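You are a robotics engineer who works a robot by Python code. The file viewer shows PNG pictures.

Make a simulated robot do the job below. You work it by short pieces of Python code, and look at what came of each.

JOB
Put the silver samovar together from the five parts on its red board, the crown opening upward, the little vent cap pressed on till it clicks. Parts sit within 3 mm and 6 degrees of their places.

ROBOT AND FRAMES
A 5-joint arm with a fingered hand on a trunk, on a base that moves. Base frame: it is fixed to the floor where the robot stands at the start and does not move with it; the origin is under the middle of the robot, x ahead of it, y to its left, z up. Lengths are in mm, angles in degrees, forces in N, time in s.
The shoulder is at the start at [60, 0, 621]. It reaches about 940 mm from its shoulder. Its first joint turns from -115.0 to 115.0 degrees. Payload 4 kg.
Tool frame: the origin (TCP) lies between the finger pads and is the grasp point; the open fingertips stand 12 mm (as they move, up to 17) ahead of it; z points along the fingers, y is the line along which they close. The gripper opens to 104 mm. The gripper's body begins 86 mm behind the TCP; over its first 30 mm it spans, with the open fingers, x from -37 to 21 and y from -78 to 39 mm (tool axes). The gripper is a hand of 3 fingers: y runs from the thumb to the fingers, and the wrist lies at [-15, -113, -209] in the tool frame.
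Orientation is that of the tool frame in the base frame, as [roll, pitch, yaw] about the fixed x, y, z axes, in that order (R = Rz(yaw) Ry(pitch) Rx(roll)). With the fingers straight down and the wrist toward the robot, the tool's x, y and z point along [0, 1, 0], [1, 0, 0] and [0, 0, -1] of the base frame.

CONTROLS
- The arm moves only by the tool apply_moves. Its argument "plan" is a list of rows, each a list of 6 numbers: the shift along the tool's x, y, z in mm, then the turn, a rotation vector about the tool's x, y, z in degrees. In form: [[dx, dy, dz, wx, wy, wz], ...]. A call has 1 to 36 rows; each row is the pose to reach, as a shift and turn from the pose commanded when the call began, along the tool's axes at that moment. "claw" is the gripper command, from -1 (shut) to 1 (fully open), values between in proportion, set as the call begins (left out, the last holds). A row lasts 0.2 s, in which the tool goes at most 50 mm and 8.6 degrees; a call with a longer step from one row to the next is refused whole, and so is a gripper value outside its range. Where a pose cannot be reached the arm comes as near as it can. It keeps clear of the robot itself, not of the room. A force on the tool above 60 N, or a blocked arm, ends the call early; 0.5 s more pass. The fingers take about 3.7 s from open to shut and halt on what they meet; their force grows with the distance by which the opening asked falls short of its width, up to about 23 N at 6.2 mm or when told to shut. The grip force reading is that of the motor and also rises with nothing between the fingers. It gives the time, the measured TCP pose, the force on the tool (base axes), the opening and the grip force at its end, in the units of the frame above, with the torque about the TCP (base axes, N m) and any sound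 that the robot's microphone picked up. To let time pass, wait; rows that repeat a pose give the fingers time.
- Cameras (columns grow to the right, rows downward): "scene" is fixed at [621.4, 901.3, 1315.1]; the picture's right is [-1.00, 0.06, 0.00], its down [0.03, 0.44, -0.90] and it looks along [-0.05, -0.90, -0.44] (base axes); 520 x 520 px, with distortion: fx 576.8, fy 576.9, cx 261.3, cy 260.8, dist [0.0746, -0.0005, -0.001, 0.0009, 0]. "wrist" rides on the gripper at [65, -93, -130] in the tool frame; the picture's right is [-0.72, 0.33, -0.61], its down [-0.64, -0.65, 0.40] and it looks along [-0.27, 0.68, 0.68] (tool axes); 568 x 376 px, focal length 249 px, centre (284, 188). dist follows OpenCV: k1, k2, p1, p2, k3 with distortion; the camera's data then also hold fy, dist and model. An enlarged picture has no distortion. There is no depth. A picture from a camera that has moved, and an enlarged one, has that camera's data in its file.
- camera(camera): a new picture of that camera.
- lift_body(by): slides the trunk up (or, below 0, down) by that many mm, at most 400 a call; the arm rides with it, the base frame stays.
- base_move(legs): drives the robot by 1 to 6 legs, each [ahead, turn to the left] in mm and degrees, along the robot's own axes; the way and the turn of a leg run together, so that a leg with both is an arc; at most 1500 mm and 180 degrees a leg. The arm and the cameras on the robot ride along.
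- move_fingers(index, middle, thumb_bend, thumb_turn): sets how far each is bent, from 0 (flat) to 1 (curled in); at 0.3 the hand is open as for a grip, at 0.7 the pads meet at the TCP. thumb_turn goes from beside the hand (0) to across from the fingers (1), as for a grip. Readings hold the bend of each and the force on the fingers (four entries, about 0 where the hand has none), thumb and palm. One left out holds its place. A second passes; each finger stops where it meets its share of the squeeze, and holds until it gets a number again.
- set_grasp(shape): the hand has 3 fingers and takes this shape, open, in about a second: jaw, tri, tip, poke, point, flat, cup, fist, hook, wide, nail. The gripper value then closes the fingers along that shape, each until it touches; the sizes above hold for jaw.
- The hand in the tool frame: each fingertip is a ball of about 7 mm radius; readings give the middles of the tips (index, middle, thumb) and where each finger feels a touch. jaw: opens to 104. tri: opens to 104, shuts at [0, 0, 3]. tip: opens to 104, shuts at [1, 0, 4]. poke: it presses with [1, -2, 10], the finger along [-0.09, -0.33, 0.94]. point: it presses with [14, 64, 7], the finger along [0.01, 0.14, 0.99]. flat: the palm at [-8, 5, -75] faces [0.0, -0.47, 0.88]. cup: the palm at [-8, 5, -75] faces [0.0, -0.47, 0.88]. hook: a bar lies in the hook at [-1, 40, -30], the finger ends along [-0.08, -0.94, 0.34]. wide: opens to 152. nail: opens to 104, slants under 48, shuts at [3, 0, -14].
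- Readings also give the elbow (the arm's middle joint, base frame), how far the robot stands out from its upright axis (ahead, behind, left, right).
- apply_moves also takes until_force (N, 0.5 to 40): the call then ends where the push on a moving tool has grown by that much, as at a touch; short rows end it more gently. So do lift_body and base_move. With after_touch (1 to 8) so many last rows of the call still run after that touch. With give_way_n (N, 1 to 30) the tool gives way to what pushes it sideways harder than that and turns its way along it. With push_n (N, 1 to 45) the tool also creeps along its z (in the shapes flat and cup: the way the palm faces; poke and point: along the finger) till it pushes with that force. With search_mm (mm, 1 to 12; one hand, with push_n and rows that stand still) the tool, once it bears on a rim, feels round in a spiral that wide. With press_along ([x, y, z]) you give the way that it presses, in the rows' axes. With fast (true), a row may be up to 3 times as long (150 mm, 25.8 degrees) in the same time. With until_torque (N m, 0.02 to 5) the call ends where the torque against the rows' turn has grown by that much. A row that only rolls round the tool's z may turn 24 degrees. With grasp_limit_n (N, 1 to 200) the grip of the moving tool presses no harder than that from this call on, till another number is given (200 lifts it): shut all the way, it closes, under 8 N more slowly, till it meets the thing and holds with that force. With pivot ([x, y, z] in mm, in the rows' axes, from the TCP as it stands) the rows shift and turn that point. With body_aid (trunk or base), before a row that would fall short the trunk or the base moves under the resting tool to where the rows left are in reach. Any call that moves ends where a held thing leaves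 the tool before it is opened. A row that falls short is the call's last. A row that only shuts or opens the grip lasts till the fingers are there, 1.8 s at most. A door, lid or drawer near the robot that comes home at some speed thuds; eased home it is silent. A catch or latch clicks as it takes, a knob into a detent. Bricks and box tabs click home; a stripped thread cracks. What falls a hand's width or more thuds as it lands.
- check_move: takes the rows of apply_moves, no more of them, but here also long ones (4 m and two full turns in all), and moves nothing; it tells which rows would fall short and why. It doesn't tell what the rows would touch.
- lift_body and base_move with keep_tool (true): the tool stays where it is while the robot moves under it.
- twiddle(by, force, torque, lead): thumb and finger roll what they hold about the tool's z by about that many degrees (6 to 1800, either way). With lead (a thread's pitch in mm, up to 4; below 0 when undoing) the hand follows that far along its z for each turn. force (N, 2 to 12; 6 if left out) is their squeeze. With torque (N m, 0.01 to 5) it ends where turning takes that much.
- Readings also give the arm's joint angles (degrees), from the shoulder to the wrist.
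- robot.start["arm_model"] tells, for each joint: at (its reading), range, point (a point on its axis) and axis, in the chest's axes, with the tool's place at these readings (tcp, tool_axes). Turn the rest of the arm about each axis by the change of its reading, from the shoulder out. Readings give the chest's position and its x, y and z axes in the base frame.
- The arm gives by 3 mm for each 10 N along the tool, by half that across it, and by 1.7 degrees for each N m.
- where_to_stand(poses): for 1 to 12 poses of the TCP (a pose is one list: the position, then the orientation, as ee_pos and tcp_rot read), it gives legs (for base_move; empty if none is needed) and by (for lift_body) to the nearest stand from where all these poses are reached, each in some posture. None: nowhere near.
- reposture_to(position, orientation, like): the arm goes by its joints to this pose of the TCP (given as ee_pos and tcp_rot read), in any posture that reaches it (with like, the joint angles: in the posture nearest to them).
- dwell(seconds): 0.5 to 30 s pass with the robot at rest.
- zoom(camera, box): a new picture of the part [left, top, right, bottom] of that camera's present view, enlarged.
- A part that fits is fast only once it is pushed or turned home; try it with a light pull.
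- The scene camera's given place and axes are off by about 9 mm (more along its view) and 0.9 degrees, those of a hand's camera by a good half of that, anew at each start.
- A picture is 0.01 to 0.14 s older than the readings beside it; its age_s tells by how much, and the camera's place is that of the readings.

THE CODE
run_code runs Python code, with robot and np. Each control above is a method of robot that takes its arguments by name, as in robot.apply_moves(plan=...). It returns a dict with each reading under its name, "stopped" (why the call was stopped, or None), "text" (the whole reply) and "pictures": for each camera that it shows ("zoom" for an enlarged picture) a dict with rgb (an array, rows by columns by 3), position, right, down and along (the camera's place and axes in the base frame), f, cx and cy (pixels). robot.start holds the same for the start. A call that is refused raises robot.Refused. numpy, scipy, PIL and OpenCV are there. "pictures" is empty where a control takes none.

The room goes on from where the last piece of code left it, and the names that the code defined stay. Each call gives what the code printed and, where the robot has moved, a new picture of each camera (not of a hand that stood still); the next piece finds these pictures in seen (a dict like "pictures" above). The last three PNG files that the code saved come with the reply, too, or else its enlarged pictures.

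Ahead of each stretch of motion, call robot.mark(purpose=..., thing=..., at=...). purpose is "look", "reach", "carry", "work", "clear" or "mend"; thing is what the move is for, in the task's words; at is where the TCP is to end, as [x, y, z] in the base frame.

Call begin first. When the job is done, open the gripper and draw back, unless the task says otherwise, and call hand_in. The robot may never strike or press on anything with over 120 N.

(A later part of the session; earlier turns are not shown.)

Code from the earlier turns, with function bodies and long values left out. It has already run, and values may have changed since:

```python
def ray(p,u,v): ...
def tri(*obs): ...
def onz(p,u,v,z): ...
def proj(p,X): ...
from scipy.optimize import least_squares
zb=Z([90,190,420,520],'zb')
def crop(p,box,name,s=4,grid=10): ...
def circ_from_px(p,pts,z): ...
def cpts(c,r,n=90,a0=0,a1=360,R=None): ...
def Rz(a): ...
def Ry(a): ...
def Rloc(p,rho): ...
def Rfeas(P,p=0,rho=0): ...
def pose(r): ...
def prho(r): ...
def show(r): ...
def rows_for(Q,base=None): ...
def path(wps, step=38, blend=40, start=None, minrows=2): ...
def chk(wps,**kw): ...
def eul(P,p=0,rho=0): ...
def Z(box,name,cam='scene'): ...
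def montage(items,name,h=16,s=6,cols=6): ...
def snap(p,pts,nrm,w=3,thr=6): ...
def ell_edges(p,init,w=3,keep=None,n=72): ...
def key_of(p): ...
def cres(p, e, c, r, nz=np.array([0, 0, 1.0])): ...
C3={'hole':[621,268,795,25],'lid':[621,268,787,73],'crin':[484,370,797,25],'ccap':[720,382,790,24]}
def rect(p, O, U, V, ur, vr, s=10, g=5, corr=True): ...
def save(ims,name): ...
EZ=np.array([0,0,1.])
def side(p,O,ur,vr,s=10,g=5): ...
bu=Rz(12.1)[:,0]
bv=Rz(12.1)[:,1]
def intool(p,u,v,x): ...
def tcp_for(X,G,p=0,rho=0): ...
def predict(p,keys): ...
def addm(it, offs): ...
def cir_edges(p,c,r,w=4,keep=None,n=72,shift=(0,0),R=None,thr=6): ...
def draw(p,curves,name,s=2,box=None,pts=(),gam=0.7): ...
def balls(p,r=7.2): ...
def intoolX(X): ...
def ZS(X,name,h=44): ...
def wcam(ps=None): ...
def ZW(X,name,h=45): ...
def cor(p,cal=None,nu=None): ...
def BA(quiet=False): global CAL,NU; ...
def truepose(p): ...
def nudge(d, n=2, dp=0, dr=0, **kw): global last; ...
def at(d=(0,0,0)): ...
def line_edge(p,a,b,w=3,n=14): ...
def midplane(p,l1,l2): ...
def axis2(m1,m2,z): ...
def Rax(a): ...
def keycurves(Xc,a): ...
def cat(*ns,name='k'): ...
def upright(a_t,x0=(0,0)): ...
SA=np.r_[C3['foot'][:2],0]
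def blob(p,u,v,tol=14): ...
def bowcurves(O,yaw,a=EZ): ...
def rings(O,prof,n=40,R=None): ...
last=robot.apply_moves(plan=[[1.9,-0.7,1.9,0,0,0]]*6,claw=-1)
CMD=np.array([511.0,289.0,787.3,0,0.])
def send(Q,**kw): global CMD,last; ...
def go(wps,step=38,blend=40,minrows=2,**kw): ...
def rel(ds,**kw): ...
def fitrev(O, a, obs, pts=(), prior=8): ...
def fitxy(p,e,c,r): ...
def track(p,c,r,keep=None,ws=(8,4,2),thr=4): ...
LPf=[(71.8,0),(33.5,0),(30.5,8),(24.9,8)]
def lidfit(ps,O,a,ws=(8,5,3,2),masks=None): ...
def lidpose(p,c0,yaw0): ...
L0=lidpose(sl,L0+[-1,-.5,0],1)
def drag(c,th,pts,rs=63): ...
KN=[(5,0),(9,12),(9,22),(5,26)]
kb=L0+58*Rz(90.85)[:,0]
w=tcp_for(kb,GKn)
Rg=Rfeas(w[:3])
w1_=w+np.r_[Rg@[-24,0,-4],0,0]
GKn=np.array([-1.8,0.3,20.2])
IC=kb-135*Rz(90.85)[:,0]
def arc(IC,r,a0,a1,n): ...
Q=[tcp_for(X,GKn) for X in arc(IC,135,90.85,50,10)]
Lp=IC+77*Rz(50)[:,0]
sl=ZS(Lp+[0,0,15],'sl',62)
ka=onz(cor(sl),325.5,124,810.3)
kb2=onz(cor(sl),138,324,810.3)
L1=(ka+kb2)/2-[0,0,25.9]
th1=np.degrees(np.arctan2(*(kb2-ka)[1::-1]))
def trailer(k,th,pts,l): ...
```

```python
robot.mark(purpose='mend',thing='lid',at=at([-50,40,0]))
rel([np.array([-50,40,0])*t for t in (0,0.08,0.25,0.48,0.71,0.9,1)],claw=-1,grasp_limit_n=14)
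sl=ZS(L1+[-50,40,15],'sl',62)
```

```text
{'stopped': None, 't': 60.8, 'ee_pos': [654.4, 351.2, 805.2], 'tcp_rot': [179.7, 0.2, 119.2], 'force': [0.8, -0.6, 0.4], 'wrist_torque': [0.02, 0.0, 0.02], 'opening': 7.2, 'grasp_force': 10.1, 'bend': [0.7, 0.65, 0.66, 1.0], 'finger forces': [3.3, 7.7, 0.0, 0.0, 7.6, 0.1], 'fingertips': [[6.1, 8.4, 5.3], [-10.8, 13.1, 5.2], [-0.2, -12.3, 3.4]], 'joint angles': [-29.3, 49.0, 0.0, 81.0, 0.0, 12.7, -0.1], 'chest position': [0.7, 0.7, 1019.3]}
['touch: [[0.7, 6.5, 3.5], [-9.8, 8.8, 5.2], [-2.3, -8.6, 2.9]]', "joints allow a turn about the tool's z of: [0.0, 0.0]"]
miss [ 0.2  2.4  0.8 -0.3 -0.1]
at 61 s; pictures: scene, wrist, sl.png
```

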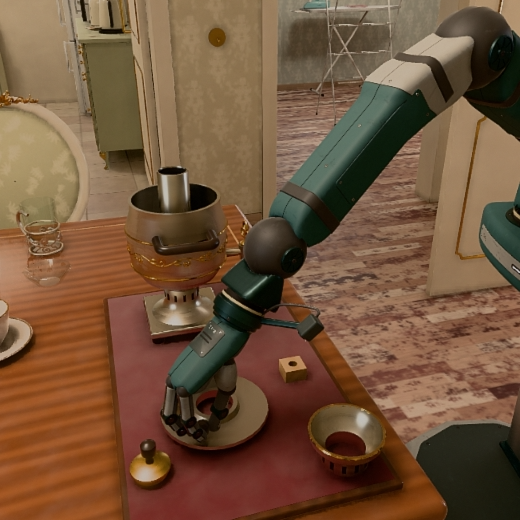

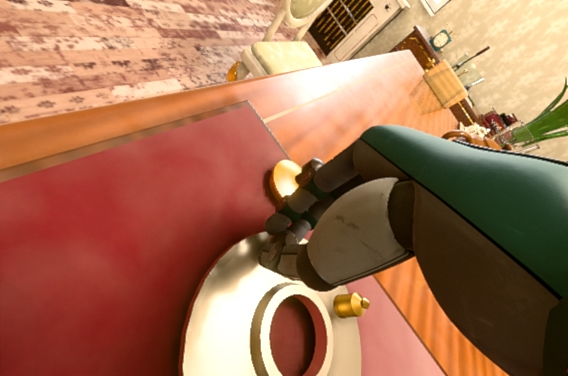

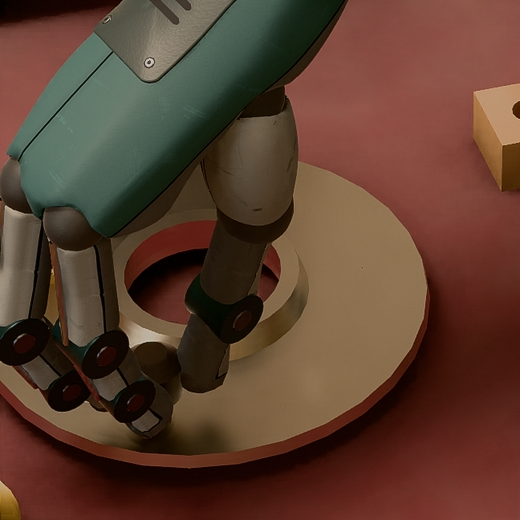

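```python
H0=onz(cor(sl),203,272,792.4);L1=lidpose(sl,H0,0)
kb2=onz(cor(sl),152,351,810.3);th1=np.degrees(np.arctan2(*(kb2-L1)[1::-1]));print(kb2,th1,np.linalg.norm((kb2-L1)[:2]),intoolX(kb2))
kb=L1+58*Rz(th1)[:,0];IC=kb-138*Rz(th1)[:,0]
for l in (125,138,160,180):print(l,trailer(kb,th1,arc(IC,138,th1,24,12),l)[-1].round(1))
print([round(np.linalg.norm((X-C3['ccap'][:3])[:2])) for X in arc(IC,138,th1,24,12)],[round(np.linalg.norm(t[2:4]-C3['ccap'][:2])) for t in trailer(kb,th1,arc(IC,138,th1,24,12),138)])
```

```text
[643.5031412  288.51031743 784.4       ] [643.46099087 288.61453275 792.4       ]
[657.59121076 343.75134379 810.3       ] 75.625844384391 56.918635313952805 [-8.1 -0.8 -5.1]
125 [749.7 267.2 694.7 248.6  18.7  20.1 194.2  39.6]
138 [749.7 267.2 696.7 243.6  24.   19.6 188.9  40.5]
160 [749.7 267.2 700.1 237.2  31.2  19.  181.8  42.4]
180 [749.7 267.2 703.  232.9  36.4  18.6 177.   44.4]
[70, 64, 60, 60, 62, 68, 76, 85, 96, 107, 116, 121] [121, 119, 118, 118, 118, 120, 123, 126, 131, 136, 140, 142]
at 61 s; pictures: none, as the robot has not moved
```

```python
pts=arc(IC,138,th1,27,12);pts=[X+Rz(th1)[:,0]*7*min(1,(i+1)/5) for i,X in enumerate(pts)]
Q=[tcp_for(X,[-3+min(1,i/6)*2.5,-0.5,20.2]) for i,X in enumerate(pts)]
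robot.mark(purpose='mend',thing='lid',at=[float(x) for x in Q[-1][:3]])
send([(CMD+Q[0])/2]+Q,claw=-0.745,grasp_limit_n=200)
Lp=pts[-1]-58*Rz(27)[:,0]
sl=ZS(Lp+[0,0,15],'sl',62);draw(sl,rings(Lp,LPf,80),'k',s=1.5)
```

```text
{'stopped': None, 't': 63.7, 'ee_pos': [748.1, 283.1, 806.1], 'tcp_rot': [-180.0, 0.1, 111.1], 'force': [0.8, 0.3, -0.2], 'wrist_torque': [0.0, -0.04, 0.01], 'opening': 14.6, 'grasp_force': 4.4, 'bend': [0.7, 0.66, 0.64, 1.0], 'finger forces': [1.1, 1.7, 0.1, 0.1, 2.1, 0.0], 'fingertips': [[6.7, 10.4, 3.4], [-11.0, 12.4, 3.7], [-0.6, -14.5, 1.7]], 'joint angles': [-21.1, 58.2, 0.0, 62.8, 0.0, 22.1, 0.0], 'chest position': [0.9, 0.6, 1019.3]}
['touch: [[0.5, 6.7, 3.1], [-9.4, 8.2, 4.2], [-2.7, -8.9, 2.8]]', "joints allow a turn about the tool's z of: [0.0, 0.0]"]
miss [-0.5  1.9  1.5  0.   0. ]
at 64 s; pictures: scene, wrist, sl.png, k.png
```

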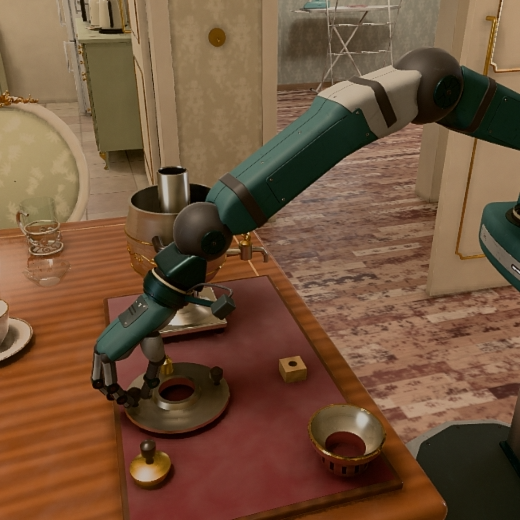

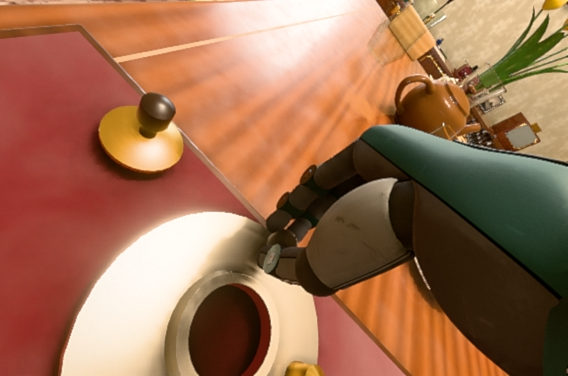

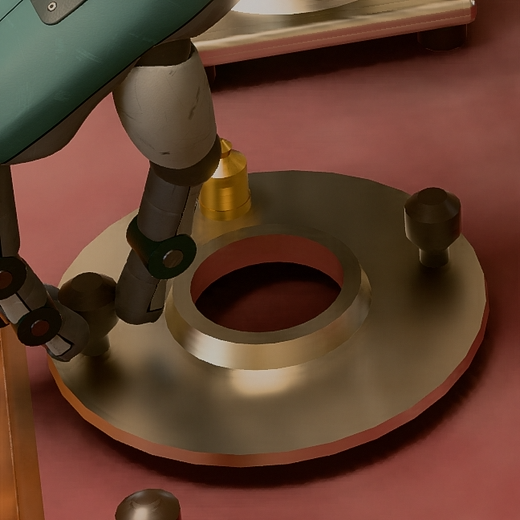

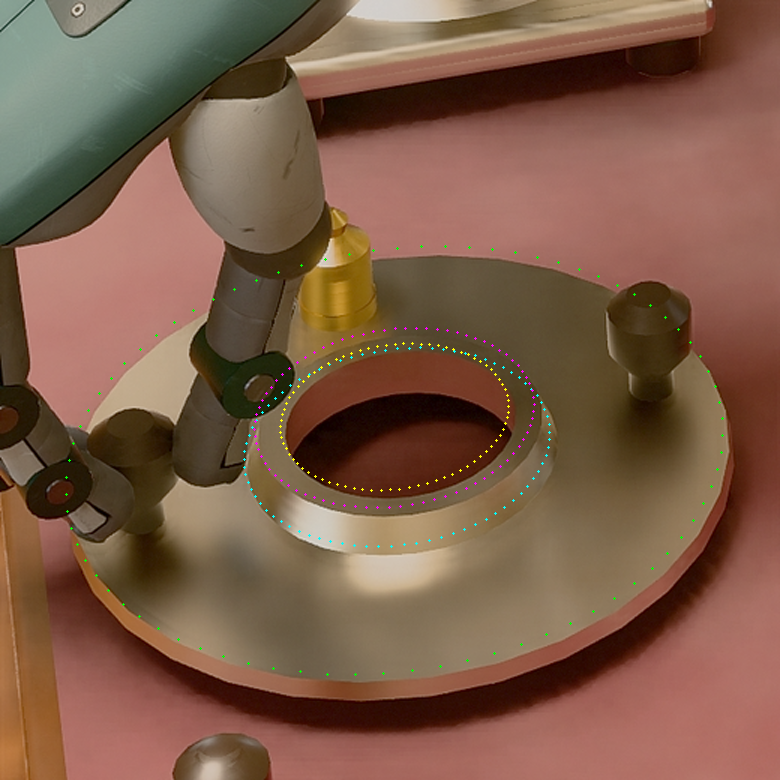

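```python
L1=lidpose(sl,Lp+[-1,2.5,0],0)
ka=onz(cor(sl),433.5,195.5,810.3);kb2=onz(cor(sl),85,281.5,810.3);th1=np.degrees(np.arctan2(*(kb2-ka)[1::-1]));print(ka,kb2,(ka+kb2)/2,th1,np.linalg.norm(kb2-ka),intoolX(kb2))
kb=L1+58*Rz(th1)[:,0];IC=kb-136*Rz(th1)[:,0]
for a1 in (24,22,21,20):print(trailer(kb,th1,arc(IC,136,th1,a1,4),136)[-1].round(1))
```

```text
[695.01150797 256.54379083 784.4       ] [695.14581848 256.92484013 792.4       ]
[639.74313406 238.55367334 810.3       ] [750.51053039 274.28267136 810.3       ] [695.12683223 256.41817235 810.3       ] 17.877562727463108 116.3871873948671 [-9.1 -0.9 -4.2]
[745.2 288.3 692.2 264.7  24.   21.4 210.4  40.5]
[747.  283.9 693.2 262.2  22.   21.2 207.8  41. ]
[747.9 281.7 693.7 260.9  21.   21.1 206.4  41.2]
[748.7 279.5 694.2 259.7  20.   21.  205.1  41.4]
at 64 s; pictures: none, as the robot has not moved
```

```python
L1=np.array([695.1,256.7,784.4]);th1=18.05
GL=np.array([-1.15,-2,16.3])
def rho_for(X,G,az,p=0):
    f=lambda r:np.degrees(np.arctan2(*Rfeas(tcp_for(X,G,p,r[0])[:3],p,r[0])[1::-1,1]))-az
    return least_squares(f,[0]).x[0]
LR=rho_for(L1,GL,th1+1.3);w=tcp_for(L1,GL,0,LR);print(w)
robot.mark(purpose='reach',thing='lid',at=[float(x) for x in w[:3]+[0,0,14]])
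Q=path([CMD+[0,0,28,0,0],w+[0,0,32,0,0],w+[0,0,14,0,0]],step=14,blend=12,start=CMD)
send([CMD]+list(Q),claw=0.15)
sl=ZS(L1+[0,0,15],'sl',58);e4=ZW(L1+[0,0,15],'e4',95)
def lidcurves(O,th,a=EZ):
    Ra=Rax(a);u=Ra@Rz(th)[:,0]
    return [np.vstack(rings(O,[(71.7,0),(24.9,8)],80,Ra)),np.vstack(rings(O+58*u,KN[1:],24,Ra)+rings(O-58*u,KN[1:],24,Ra))]
draw(sl,lidcurves(L1,th1)+balls(sl),'x1',s=1.5);draw(e4,lidcurves(L1,th1)+balls(e4),'x2',s=2);cat('x1','x2')
u=Rz(th1)[:,0];print(intoolX(L1+58*u),intoolX(L1-58*u))
```

```text
[696.70756527 258.1692482  800.71776773   0.           1.72994075]
{'stopped': None, 't': 67.3, 'ee_pos': [696.8, 258.6, 814.2], 'tcp_rot': [-180.0, -0.9, 109.5], 'force': [0.5, -0.1, 1.0], 'wrist_torque': [0.0, -0.03, 0.0], 'opening': 58.5, 'grasp_force': 0.1, 'bend': [0.47, 0.47, 0.48, 1.0], 'finger forces': [0.0, 0.0, 0.0, 0.0, 0.0, 0.0], 'fingertips': [[6.3, 37.0, 4.5], [-10.7, 36.8, 4.0], [0.0, -37.6, 3.2]], 'joint angles': [-20.7, 47.5, 0.0, 82.0, 0.0, 13.4, 1.5], 'chest position': [0.7, 0.6, 1019.3]}
["joints allow a turn about the tool's z of: [0.0, 0.0]"]
miss [ 0.1  0.4 -0.5 -0.  -0.2]
[-3.2 55.7 29.8] [ -0.2 -60.2  29.8]
at 67 s; pictures: scene, wrist, sl.png, e4.png, k.png
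```

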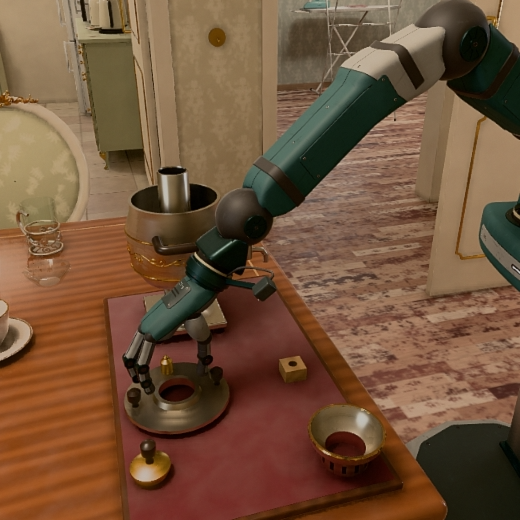

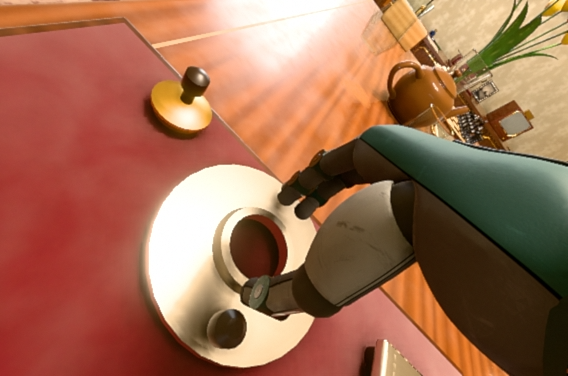

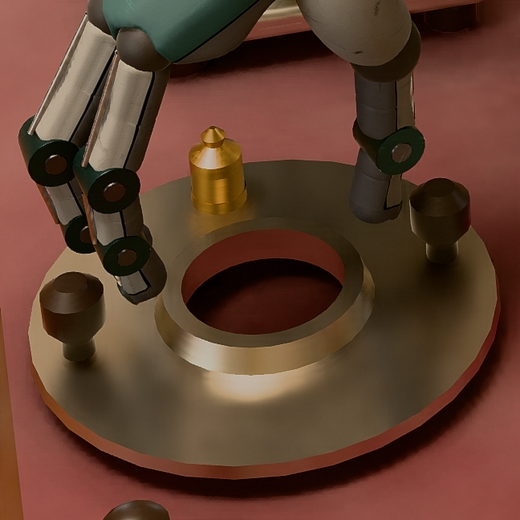

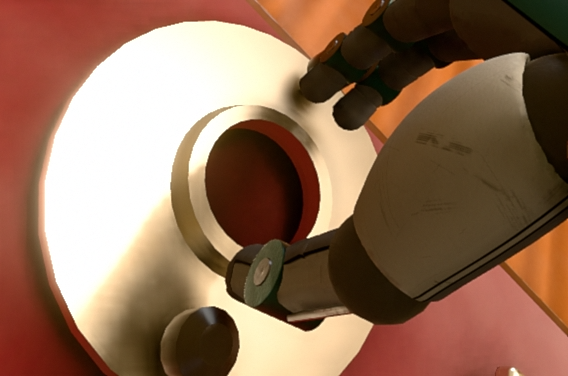

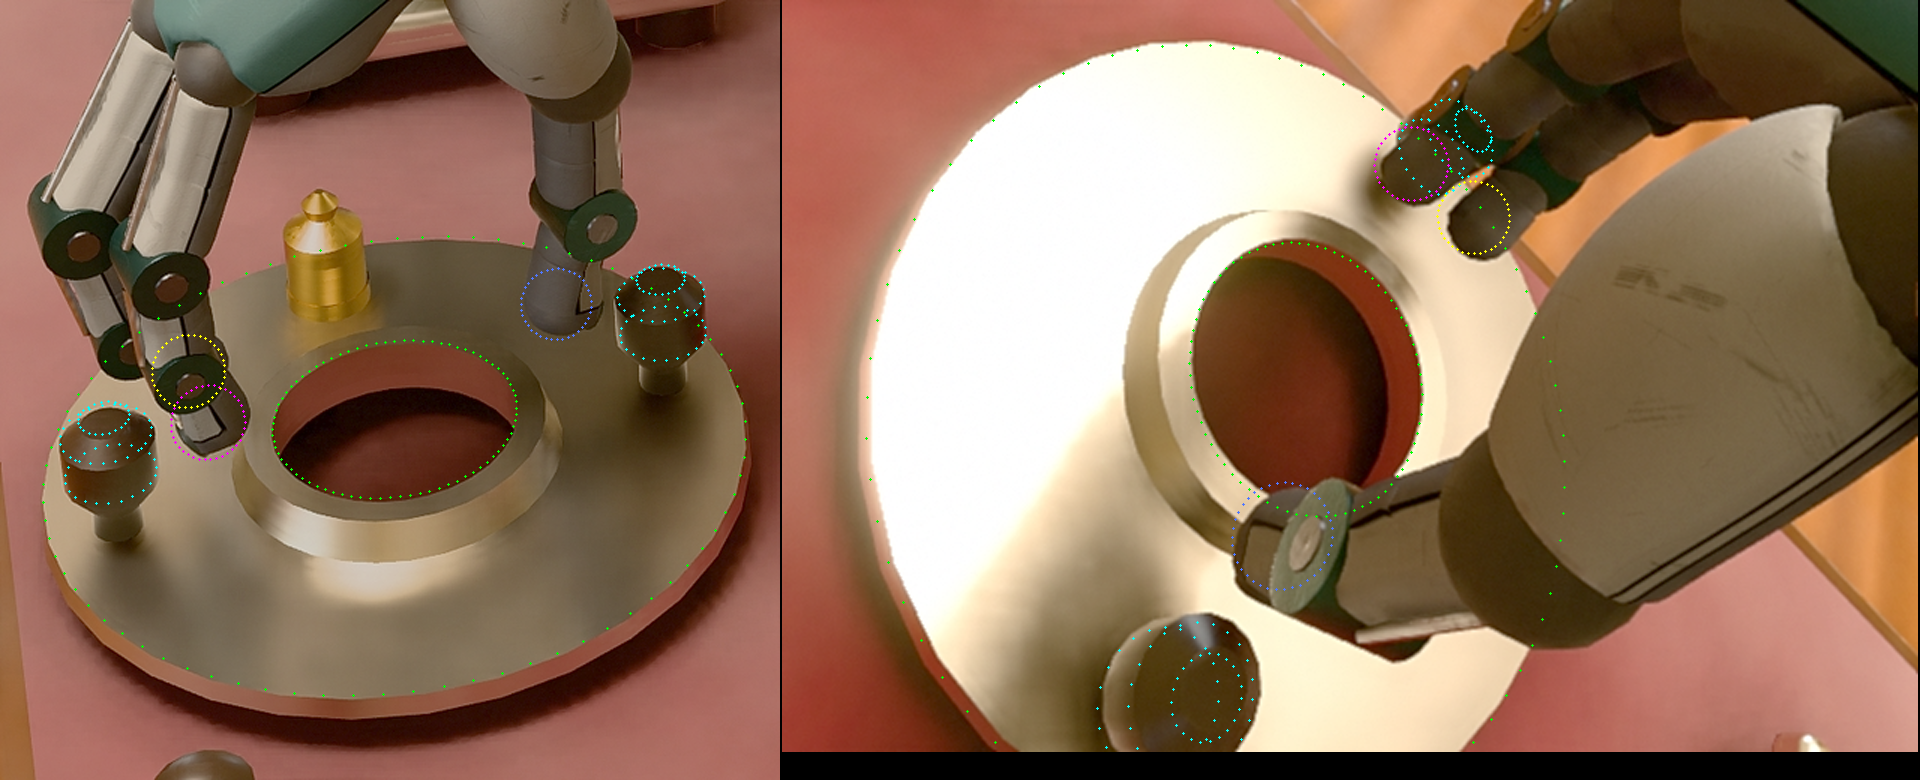

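```python
w=w+[-0.1,0.2,-1.2,0,-0.6]
robot.mark(purpose='reach',thing='lid',at=[float(x) for x in w[:3]])
send([w+[0,0,z,0,0] for z in (12,7.5,3.5,1,0)],claw=0.22)
r_=send([w]*7,claw=0.75)
sl=ZS(L1+[0,0,15],'sl',58);e4=ZW(L1+[-8,-3,5],'e4',105)
draw(sl,lidcurves(L1,th1),'x1',s=1.5);draw(e4,lidcurves(L1,th1),'x2',s=2);cat('x1','x2')
print(intoolX(L1+58*u),intoolX(L1-58*u))
```

```text
{'stopped': None, 't': 68.6, 'ee_pos': [695.3, 256.6, 802.3], 'tcp_rot': [179.7, -0.7, 109.6], 'force': [1.0, -2.5, 4.2], 'wrist_torque': [0.04, -0.14, -0.12], 'opening': 62.2, 'grasp_force': 0.2, 'bend': [0.46, 0.46, 0.46, 1.0], 'finger forces': [0.0, 4.0, 0.1, 0.0, 1.0, 0.0], 'fingertips': [[5.9, 39.0, 3.7], [-12.2, 37.2, 3.4], [-0.3, -38.6, 2.9]], 'joint angles': [-20.7, 48.8, 0.0, 82.2, 0.0, 11.7, 1.2], 'chest position': [0.5, 0.3, 1019.4]}
['touch: [-, [-5.9, 52.5, -4.4], [3.0, -48.3, -5.6]]', "joints allow a turn about the tool's z of: [0.0, 0.0]"]
miss [-1.3 -1.8  2.8 -0.3  0.2]
{'stopped': None, 't': 70.2, 'ee_pos': [697.0, 259.8, 799.1], 'tcp_rot': [-179.9, -0.7, 109.8], 'force': [-0.2, -0.2, -0.1], 'wrist_torque': [-0.05, -0.01, -0.03], 'opening': 91.9, 'grasp_force': 0.1, 'bend': [0.35, 0.35, 0.34, 0.98], 'finger forces': [0.0, 0.0, 0.1, 0.0, 0.1, 0.1], 'fingertips': [[6.3, 52.6, 4.3], [-11.0, 53.0, 4.0], [-0.2, -53.5, 3.0]], 'joint angles': [-20.8, 49.1, 0.0, 81.7, 0.0, 12.2, 1.2], 'chest position': [0.8, 0.7, 1019.3]}
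['mean force: [-0.56, -0.19, -0.05]', "joints allow a turn about the tool's z of: [0.0, 0.0]"]
miss [ 0.4  1.4 -0.4  0.1  0.2]
[-4.2 55.2 14.6] [ -0.7 -60.8  14.8]
at 70 s; pictures: scene, wrist, sl.png, e4.png, k.png
```

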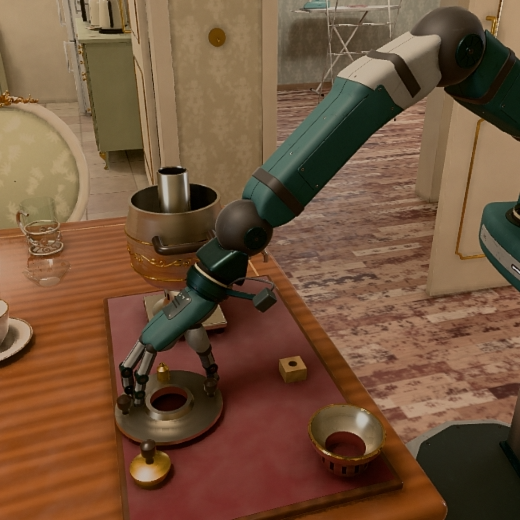

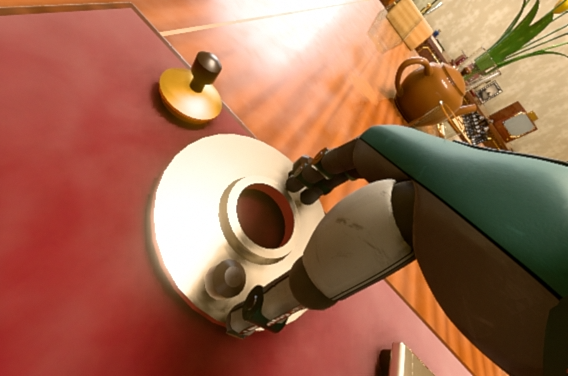

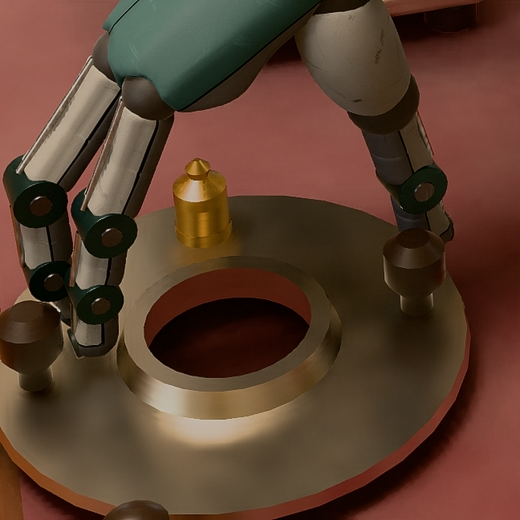

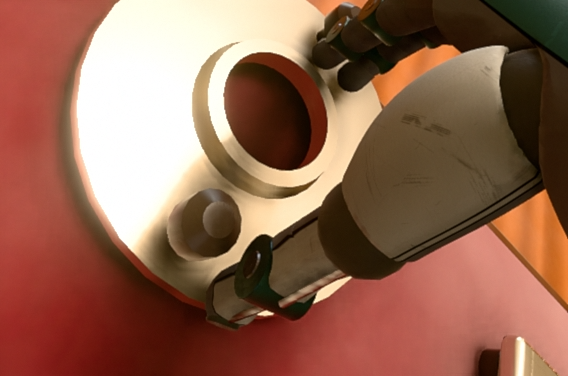

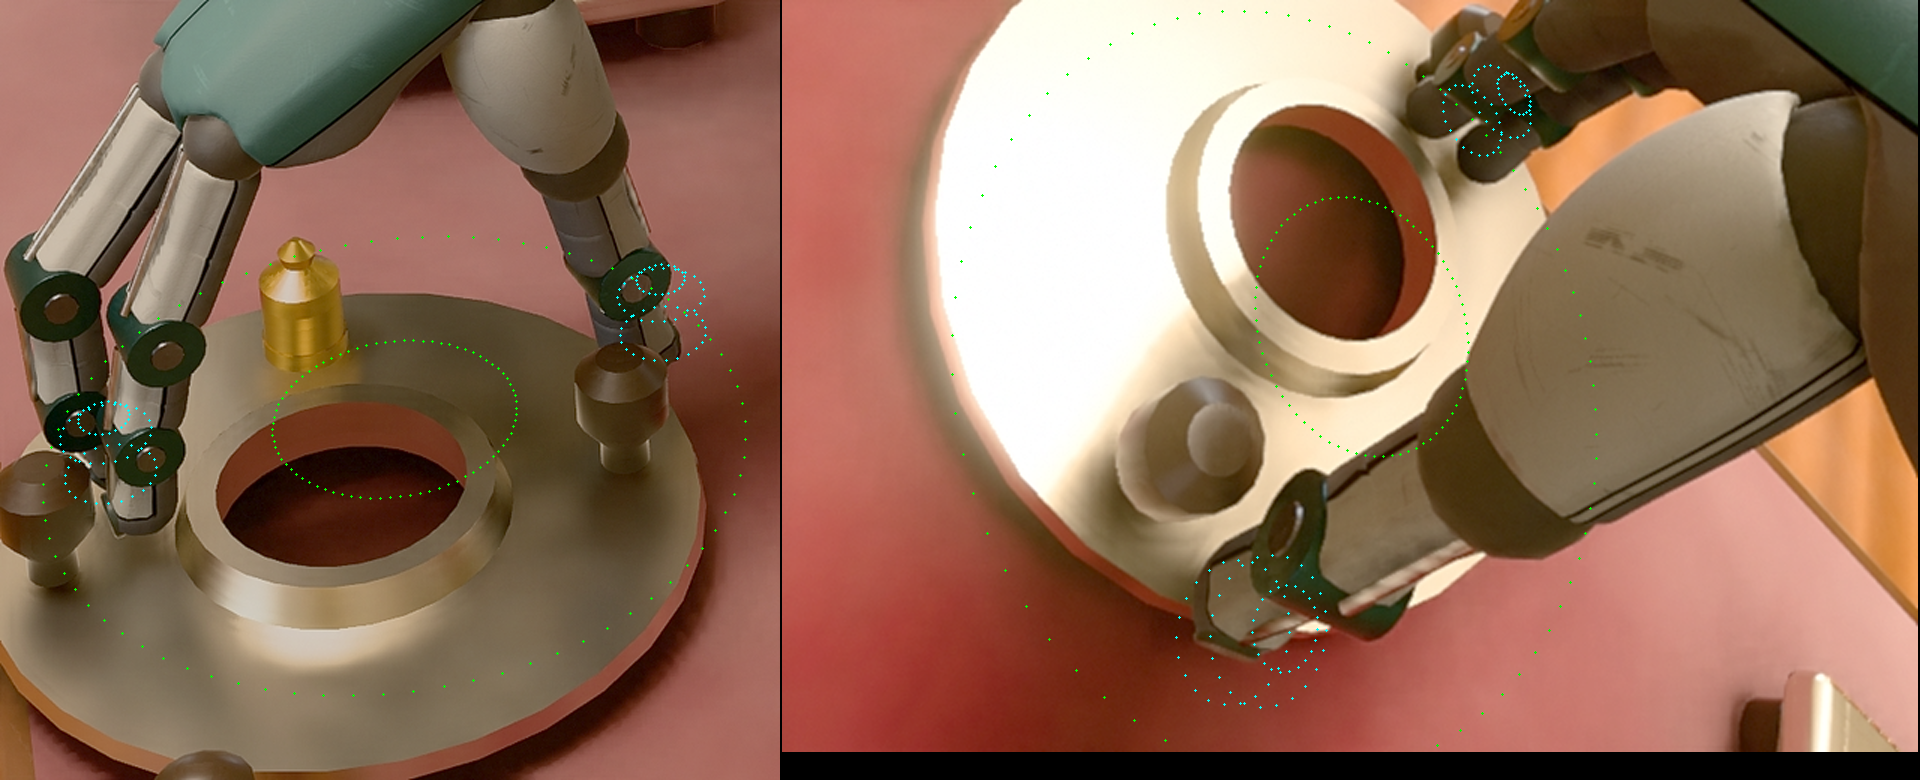

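```python
L2=lidpose(sl,onz(cor(sl),227,323,792.4),0)
ka=onz(cor(sl),415,238,810.3);kb2=onz(cor(sl),28,311,810.3);th2=np.degrees(np.arctan2(*(kb2-ka)[1::-1]));print(ka,kb2,(ka+kb2)/2,th2,(L2-SA)@bu,intoolX(ka),intoolX(kb2))
KA=L2-58*Rz(th2)[:,0]
GA=np.array([-2,1,3.5]);LP=-19.5
w=tcp_for(KA+[0,0,14.5],GA,LP,0);print(w)
robot.mark(purpose='mend',thing='lid',at=[float(x) for x in w[:3]+[0,0,8]])
rel([[0,0,4],[0,0,13],[-1,0,26]])
go([CMD+[-6,0,12,0,0],w+[0,0,34,0,0],w+[0,0,8,0,0]],step=20,blend=15,claw=-0.33,minrows=12)
sl=ZS(KA+[15,0,15],'sl',44);e5=ZW(KA+[0,0,15],'e5',50)
draw(sl,lidcurves(L2,th2)+balls(sl),'x1',s=1.5);draw(e5,lidcurves(L2,th2)+balls(e5),'x2',s=2);cat('x1','x2')
print(intoolX(KA+[0,0,22.5]))
```

```text
[704.69748523 275.82971188 784.4       ] [704.58398181 275.9200721  792.4       ]
[647.63752968 263.33165473 810.3       ] [760.45625748 288.22431523 810.3       ] [704.04689358 275.77798498 810.3       ] 12.442553177167639 54.959561084290364 [ 20.2 -45.3 -10.9] [  5.4  69.3 -11.3]
[645.22202799 264.4405873  801.86543836 -19.5          0.        ]
{'stopped': None, 't': 71.3, 'ee_pos': [695.9, 257.9, 823.2], 'tcp_rot': [-179.9, -0.7, 109.8], 'force': [0.6, 0.5, 1.6], 'wrist_torque': [0.0, 0.02, -0.01], 'opening': 92.4, 'grasp_force': 0.1, 'bend': [0.35, 0.35, 0.34, 0.98], 'finger forces': [0.0, 0.1, 0.0, 0.1, 0.1, 0.1], 'fingertips': [[6.3, 52.6, 4.3], [-11.0, 53.0, 4.0], [-0.2, -53.5, 3.0]], 'joint angles': [-20.8, 46.6, 0.0, 82.0, 0.0, 14.4, 1.2], 'chest position': [0.8, 0.6, 1019.3]}
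["joints allow a turn about the tool's z of: [0.0, 0.0]"]
miss [ 0.2 -0.9 -2.2  0.1  0. ]
{'stopped': None, 't': 74.0, 'ee_pos': [645.8, 264.1, 811.2], 'tcp_rot': [160.7, 0.1, 112.9], 'force': [0.4, -0.4, 0.6], 'wrist_torque': [-0.02, 0.01, -0.01], 'opening': 34.7, 'grasp_force': 0.0, 'bend': [0.57, 0.56, 0.57, 1.0], 'finger forces': [0.0, 0.0, 0.0, 0.0, 0.1, 0.1], 'fingertips': [[6.4, 23.4, 4.1], [-11.8, 25.5, 4.4], [0.5, -25.7, 2.5]], 'joint angles': [-22.9, 40.4, 0.0, 108.0, 0.0, -24.8, -0.1], 'chest position': [0.7, 0.6, 1019.3]}
["joints allow a turn about the tool's z of: [0.0, 0.0]"]
miss [ 0.6 -0.3  1.3  0.2 -0.1]
[-1.5  0.2  4.6]
at 74 s; pictures: scene, wrist, sl.png, e5.png, k.png
```

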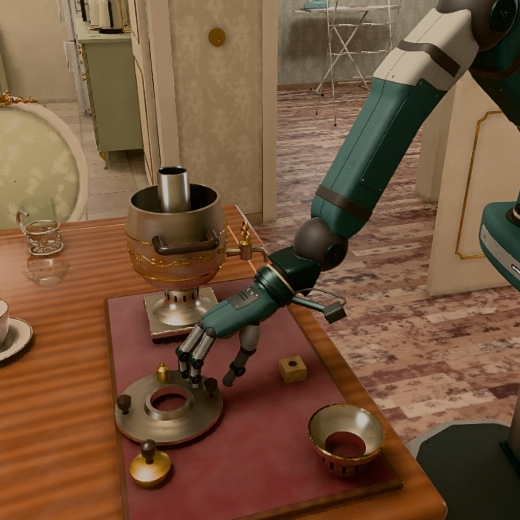

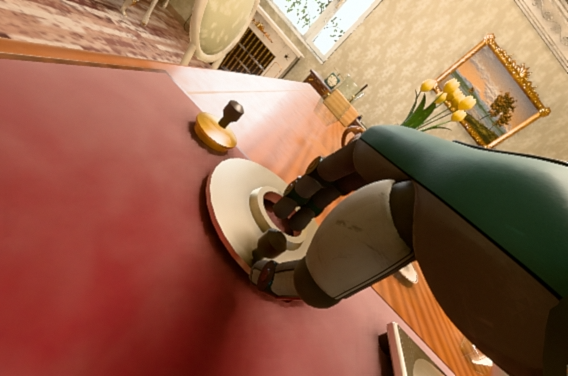

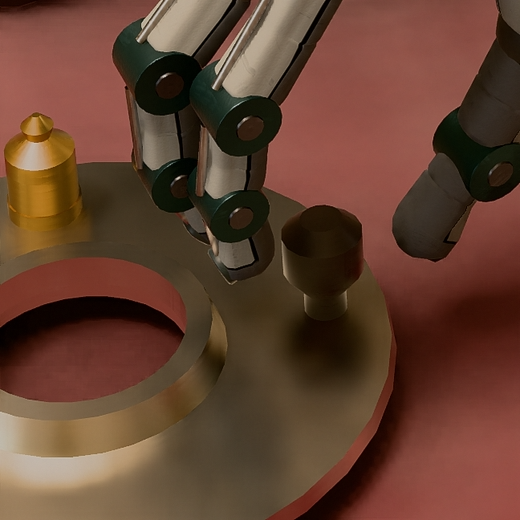

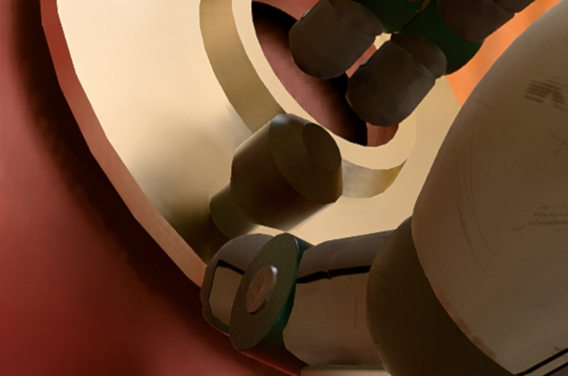

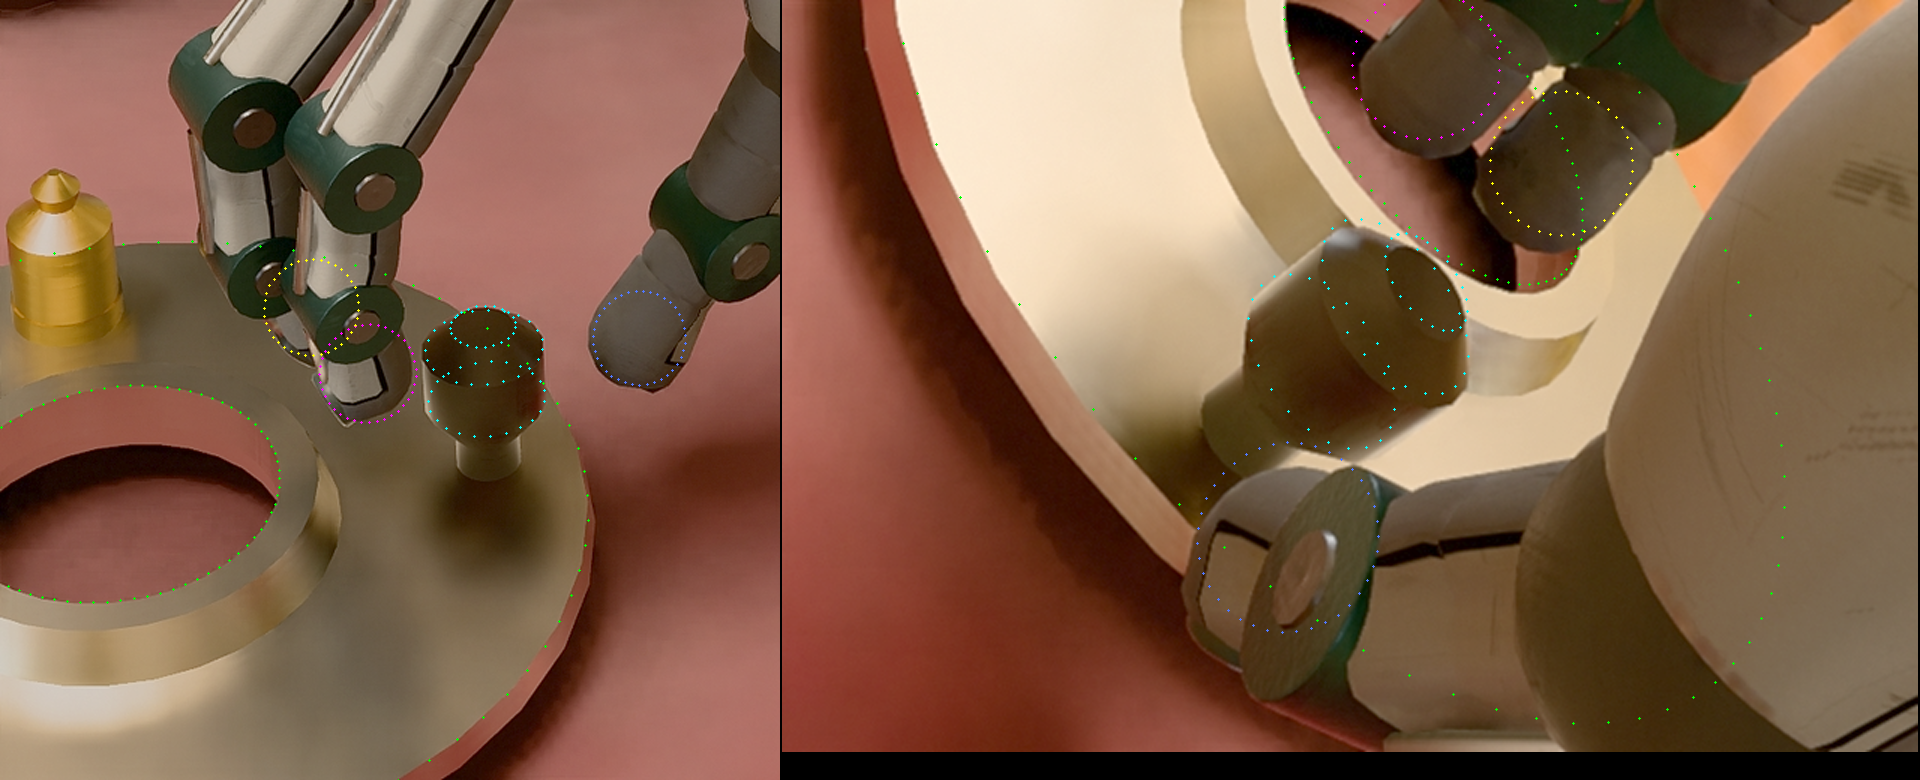

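```python
IC=KA+136*Rz(th2)[:,0]
pts=arc(IC,136,th2+180,th2+180+12.5,5)
Q=[w+[0,0,z,0,0] for z in (6.5,4,2,1,0.7)]+[tcp_for(X+[0,0,15.0],GA,LP,0) for X in pts]
robot.mark(purpose='mend',thing='lid',at=[float(x) for x in Q[-1][:3]])
send(Q,claw=-0.72)
KA=pts[-1];Lp=KA+58*Rz(th2+12.5)[:,0]
sl=ZS(Lp+[-10,0,15],'sl',62);e5=ZW(KA+[0,0,15],'e5',50)
draw(sl,lidcurves(Lp,th2+12.5)+balls(sl),'x1',s=1.5);draw(e5,lidcurves(Lp,th2+12.5)+balls(e5),'x2',s=2);cat('x1','x2')
P,R=pose(last);print((P+np.array(last['fingertips'])@R.T-KA).round(1))
```

```text
{'stopped': None, 't': 76.5, 'ee_pos': [656.5, 237.7, 803.4], 'tcp_rot': [160.8, 0.1, 110.6], 'force': [-0.8, 0.0, 1.5], 'wrist_torque': [-0.02, 0.06, -0.01], 'opening': 14.6, 'grasp_force': 3.4, 'bend': [0.67, 0.64, 0.64, 1.0], 'finger forces': [3.1, 2.4, 0.0, 0.0, 3.6, 0.0], 'fingertips': [[5.8, 10.3, 4.1], [-11.5, 15.3, 2.7], [1.2, -12.8, 2.4]], 'joint angles': [-20.4, 41.2, 0.0, 108.0, 0.0, -25.4, -0.2], 'chest position': [0.6, 0.7, 1019.3]}
['touch: [[1.3, 9.5, 3.2], [-8.3, 10.5, 0.6], [-2.4, -8.2, 4.0]]', "joints allow a turn about the tool's z of: [0.0, 0.0]"]
miss [ 1.7  1.2  1.   0.3 -0.2]
[[  7.4  11.7  18.5]
 [ 17.5  -3.   21.5]
 [-11.9  -0.5  12.5]]
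at 76 s; pictures: scene, wrist, sl.png, e5.png, k.png
```

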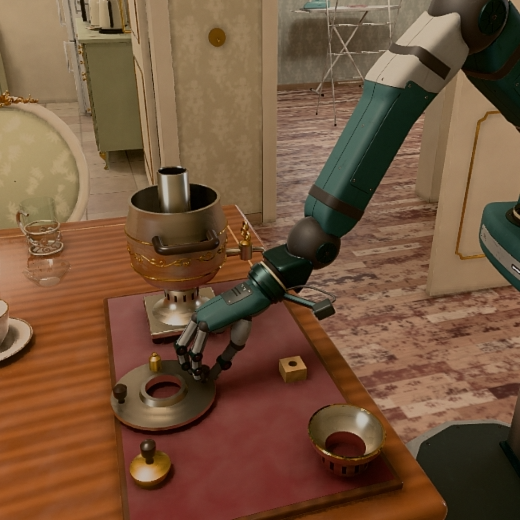

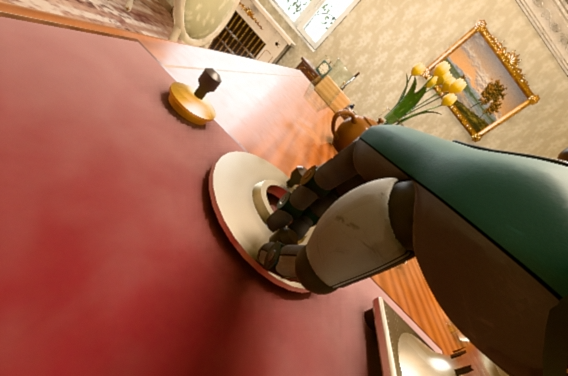

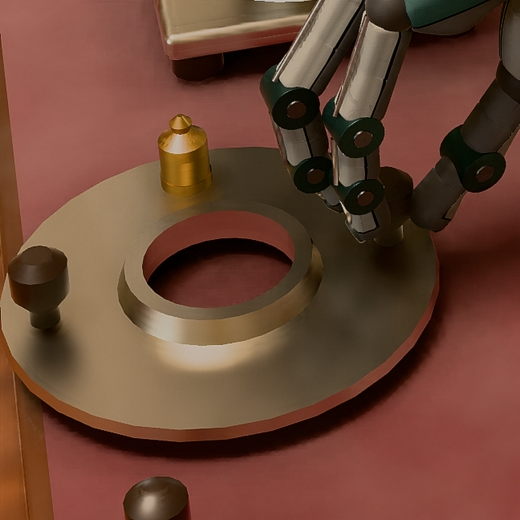

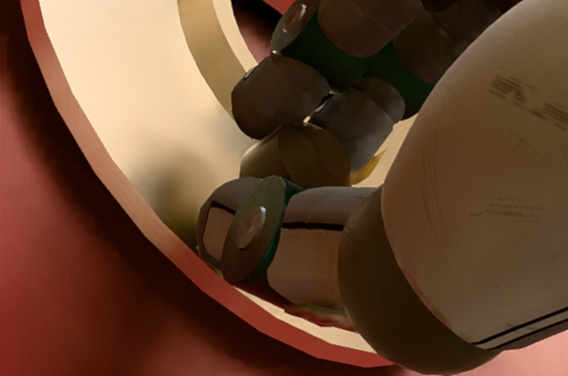

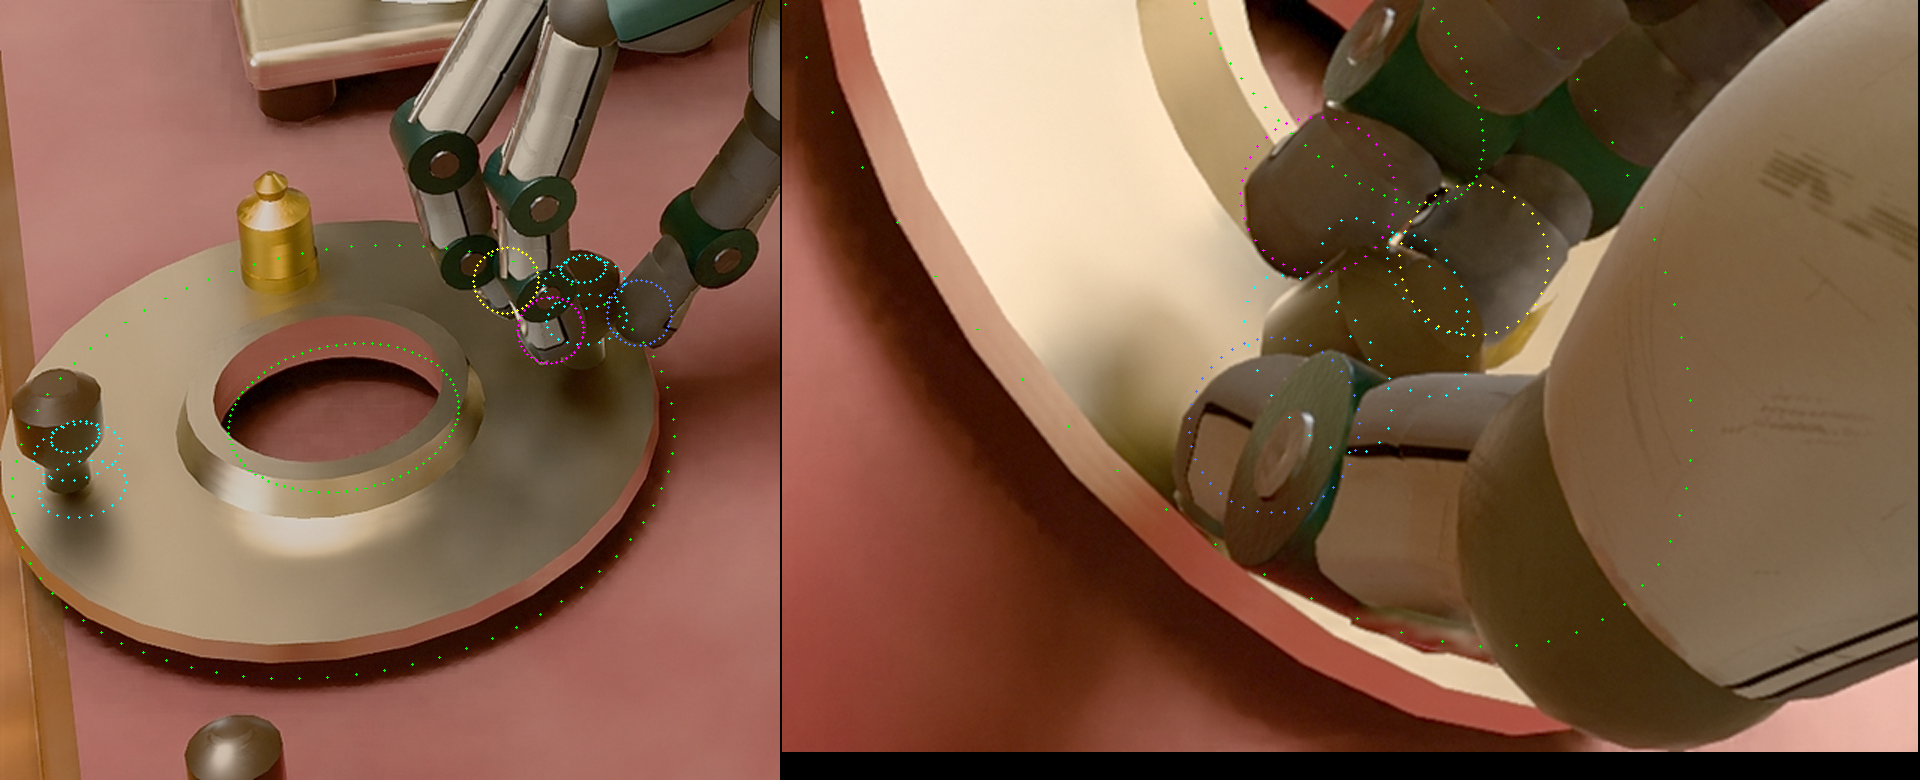

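```python
L3=lidpose(sl,onz(cor(sl),219,259,792.4),0);kb2=onz(cor(sl),37,255,810.3);th3=np.degrees(np.arctan2(*(kb2-L3)[1::-1]));KA=L3-58*Rz(th3)[:,0];print(th3,KA,intoolX(KA+[0,0,14.5]),(L3-SA)@bu)
w=tcp_for(KA+[0,0,13.6],[-1.3,1.3,3.5],LP,0);print(w,CMD)
robot.mark(purpose='mend',thing='lid',at=[float(x) for x in w[:3]])
send([(w+CMD)/2,w,w],claw=-0.63)
print(intoolX(KA+[0,0,14.5]))
send([w]*5,claw=-1)
sl=ZS(L3+[0,0,15],'sl',62);e5=ZW(KA+[10,0,10],'e5',80)
draw(sl,lidcurves(L3,th3),'x1',s=1.5);draw(e5,lidcurves(L3,th3),'x2',s=2);cat('x1','x2')
P,R=pose(last);print((P+np.array(last['fingertips'])@R.T-KA).round(1))
```

```text
[714.17763263 249.42646298 784.4       ] [714.17732303 249.57562576 792.4       ]
16.453598397059846 [658.5524559  233.14777877 784.4       ] [-5.  -1.2  4.4] 58.817484329650256
[655.85801402 233.54785384 800.8652963  -19.5          0.        ] [655.28336757 236.87045092 802.67580685 -19.40999343  -0.05990114]
{'stopped': None, 't': 77.6, 'ee_pos': [655.7, 233.5, 800.1], 'tcp_rot': [160.9, 0.1, 110.2], 'force': [1.5, 0.1, 0.0], 'wrist_torque': [0.01, 0.0, 0.02], 'opening': 16.8, 'grasp_force': 0.0, 'bend': [0.65, 0.63, 0.63, 1.0], 'finger forces': [0.2, 0.5, 0.0, 0.0, 0.1, 0.0], 'fingertips': [[6.3, 13.8, 3.7], [-10.9, 16.4, 3.5], [0.9, -14.7, 3.1]], 'joint angles': [-20.1, 41.3, 0.0, 108.4, 0.0, -25.9, -0.1], 'chest position': [0.8, 0.7, 1019.3]}
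['touch: [-, [-8.6, 10.9, 1.0], -]', "joints allow a turn about the tool's z of: [0.0, 0.0]"]
miss [-0.2 -0.  -0.8  0.4 -0.2]
[-1.3  2.   2. ]
{'stopped': None, 't': 79.1, 'ee_pos': [655.8, 234.0, 800.5], 'tcp_rot': [160.4, 0.0, 110.1], 'force': [0.5, 1.2, -0.1], 'wrist_torque': [0.0, 0.01, 0.03], 'opening': 10.2, 'grasp_force': 12.9, 'bend': [0.72, 0.62, 0.67, 1.0], 'finger forces': [0.0, 6.0, 0.1, 0.0, 7.9, 0.1], 'fingertips': [[6.4, 1.8, 1.4], [-12.3, 16.8, 3.9], [0.9, -9.3, 1.9]], 'joint angles': [-20.1, 41.4, 0.0, 108.5, 0.0, -26.6, 0.0], 'chest position': [0.8, 0.7, 1019.3]}
['mean force: [-0.52, 0.07, 0.06]', 'touch: [-, [-10.6, 12.8, 3.2], [0.0, -3.3, 1.3]]', "joints allow a turn about the tool's z of: [0.0, 0.0]"]
miss [-0.1  0.5 -0.4 -0.1 -0. ]
[[ -2.9   7.6  15.4]
 [ 17.6  -4.8  18.1]
 [-10.7  -1.1  11.2]]
at 79 s; pictures: scene, wrist, sl.png, e5.png, k.png
```

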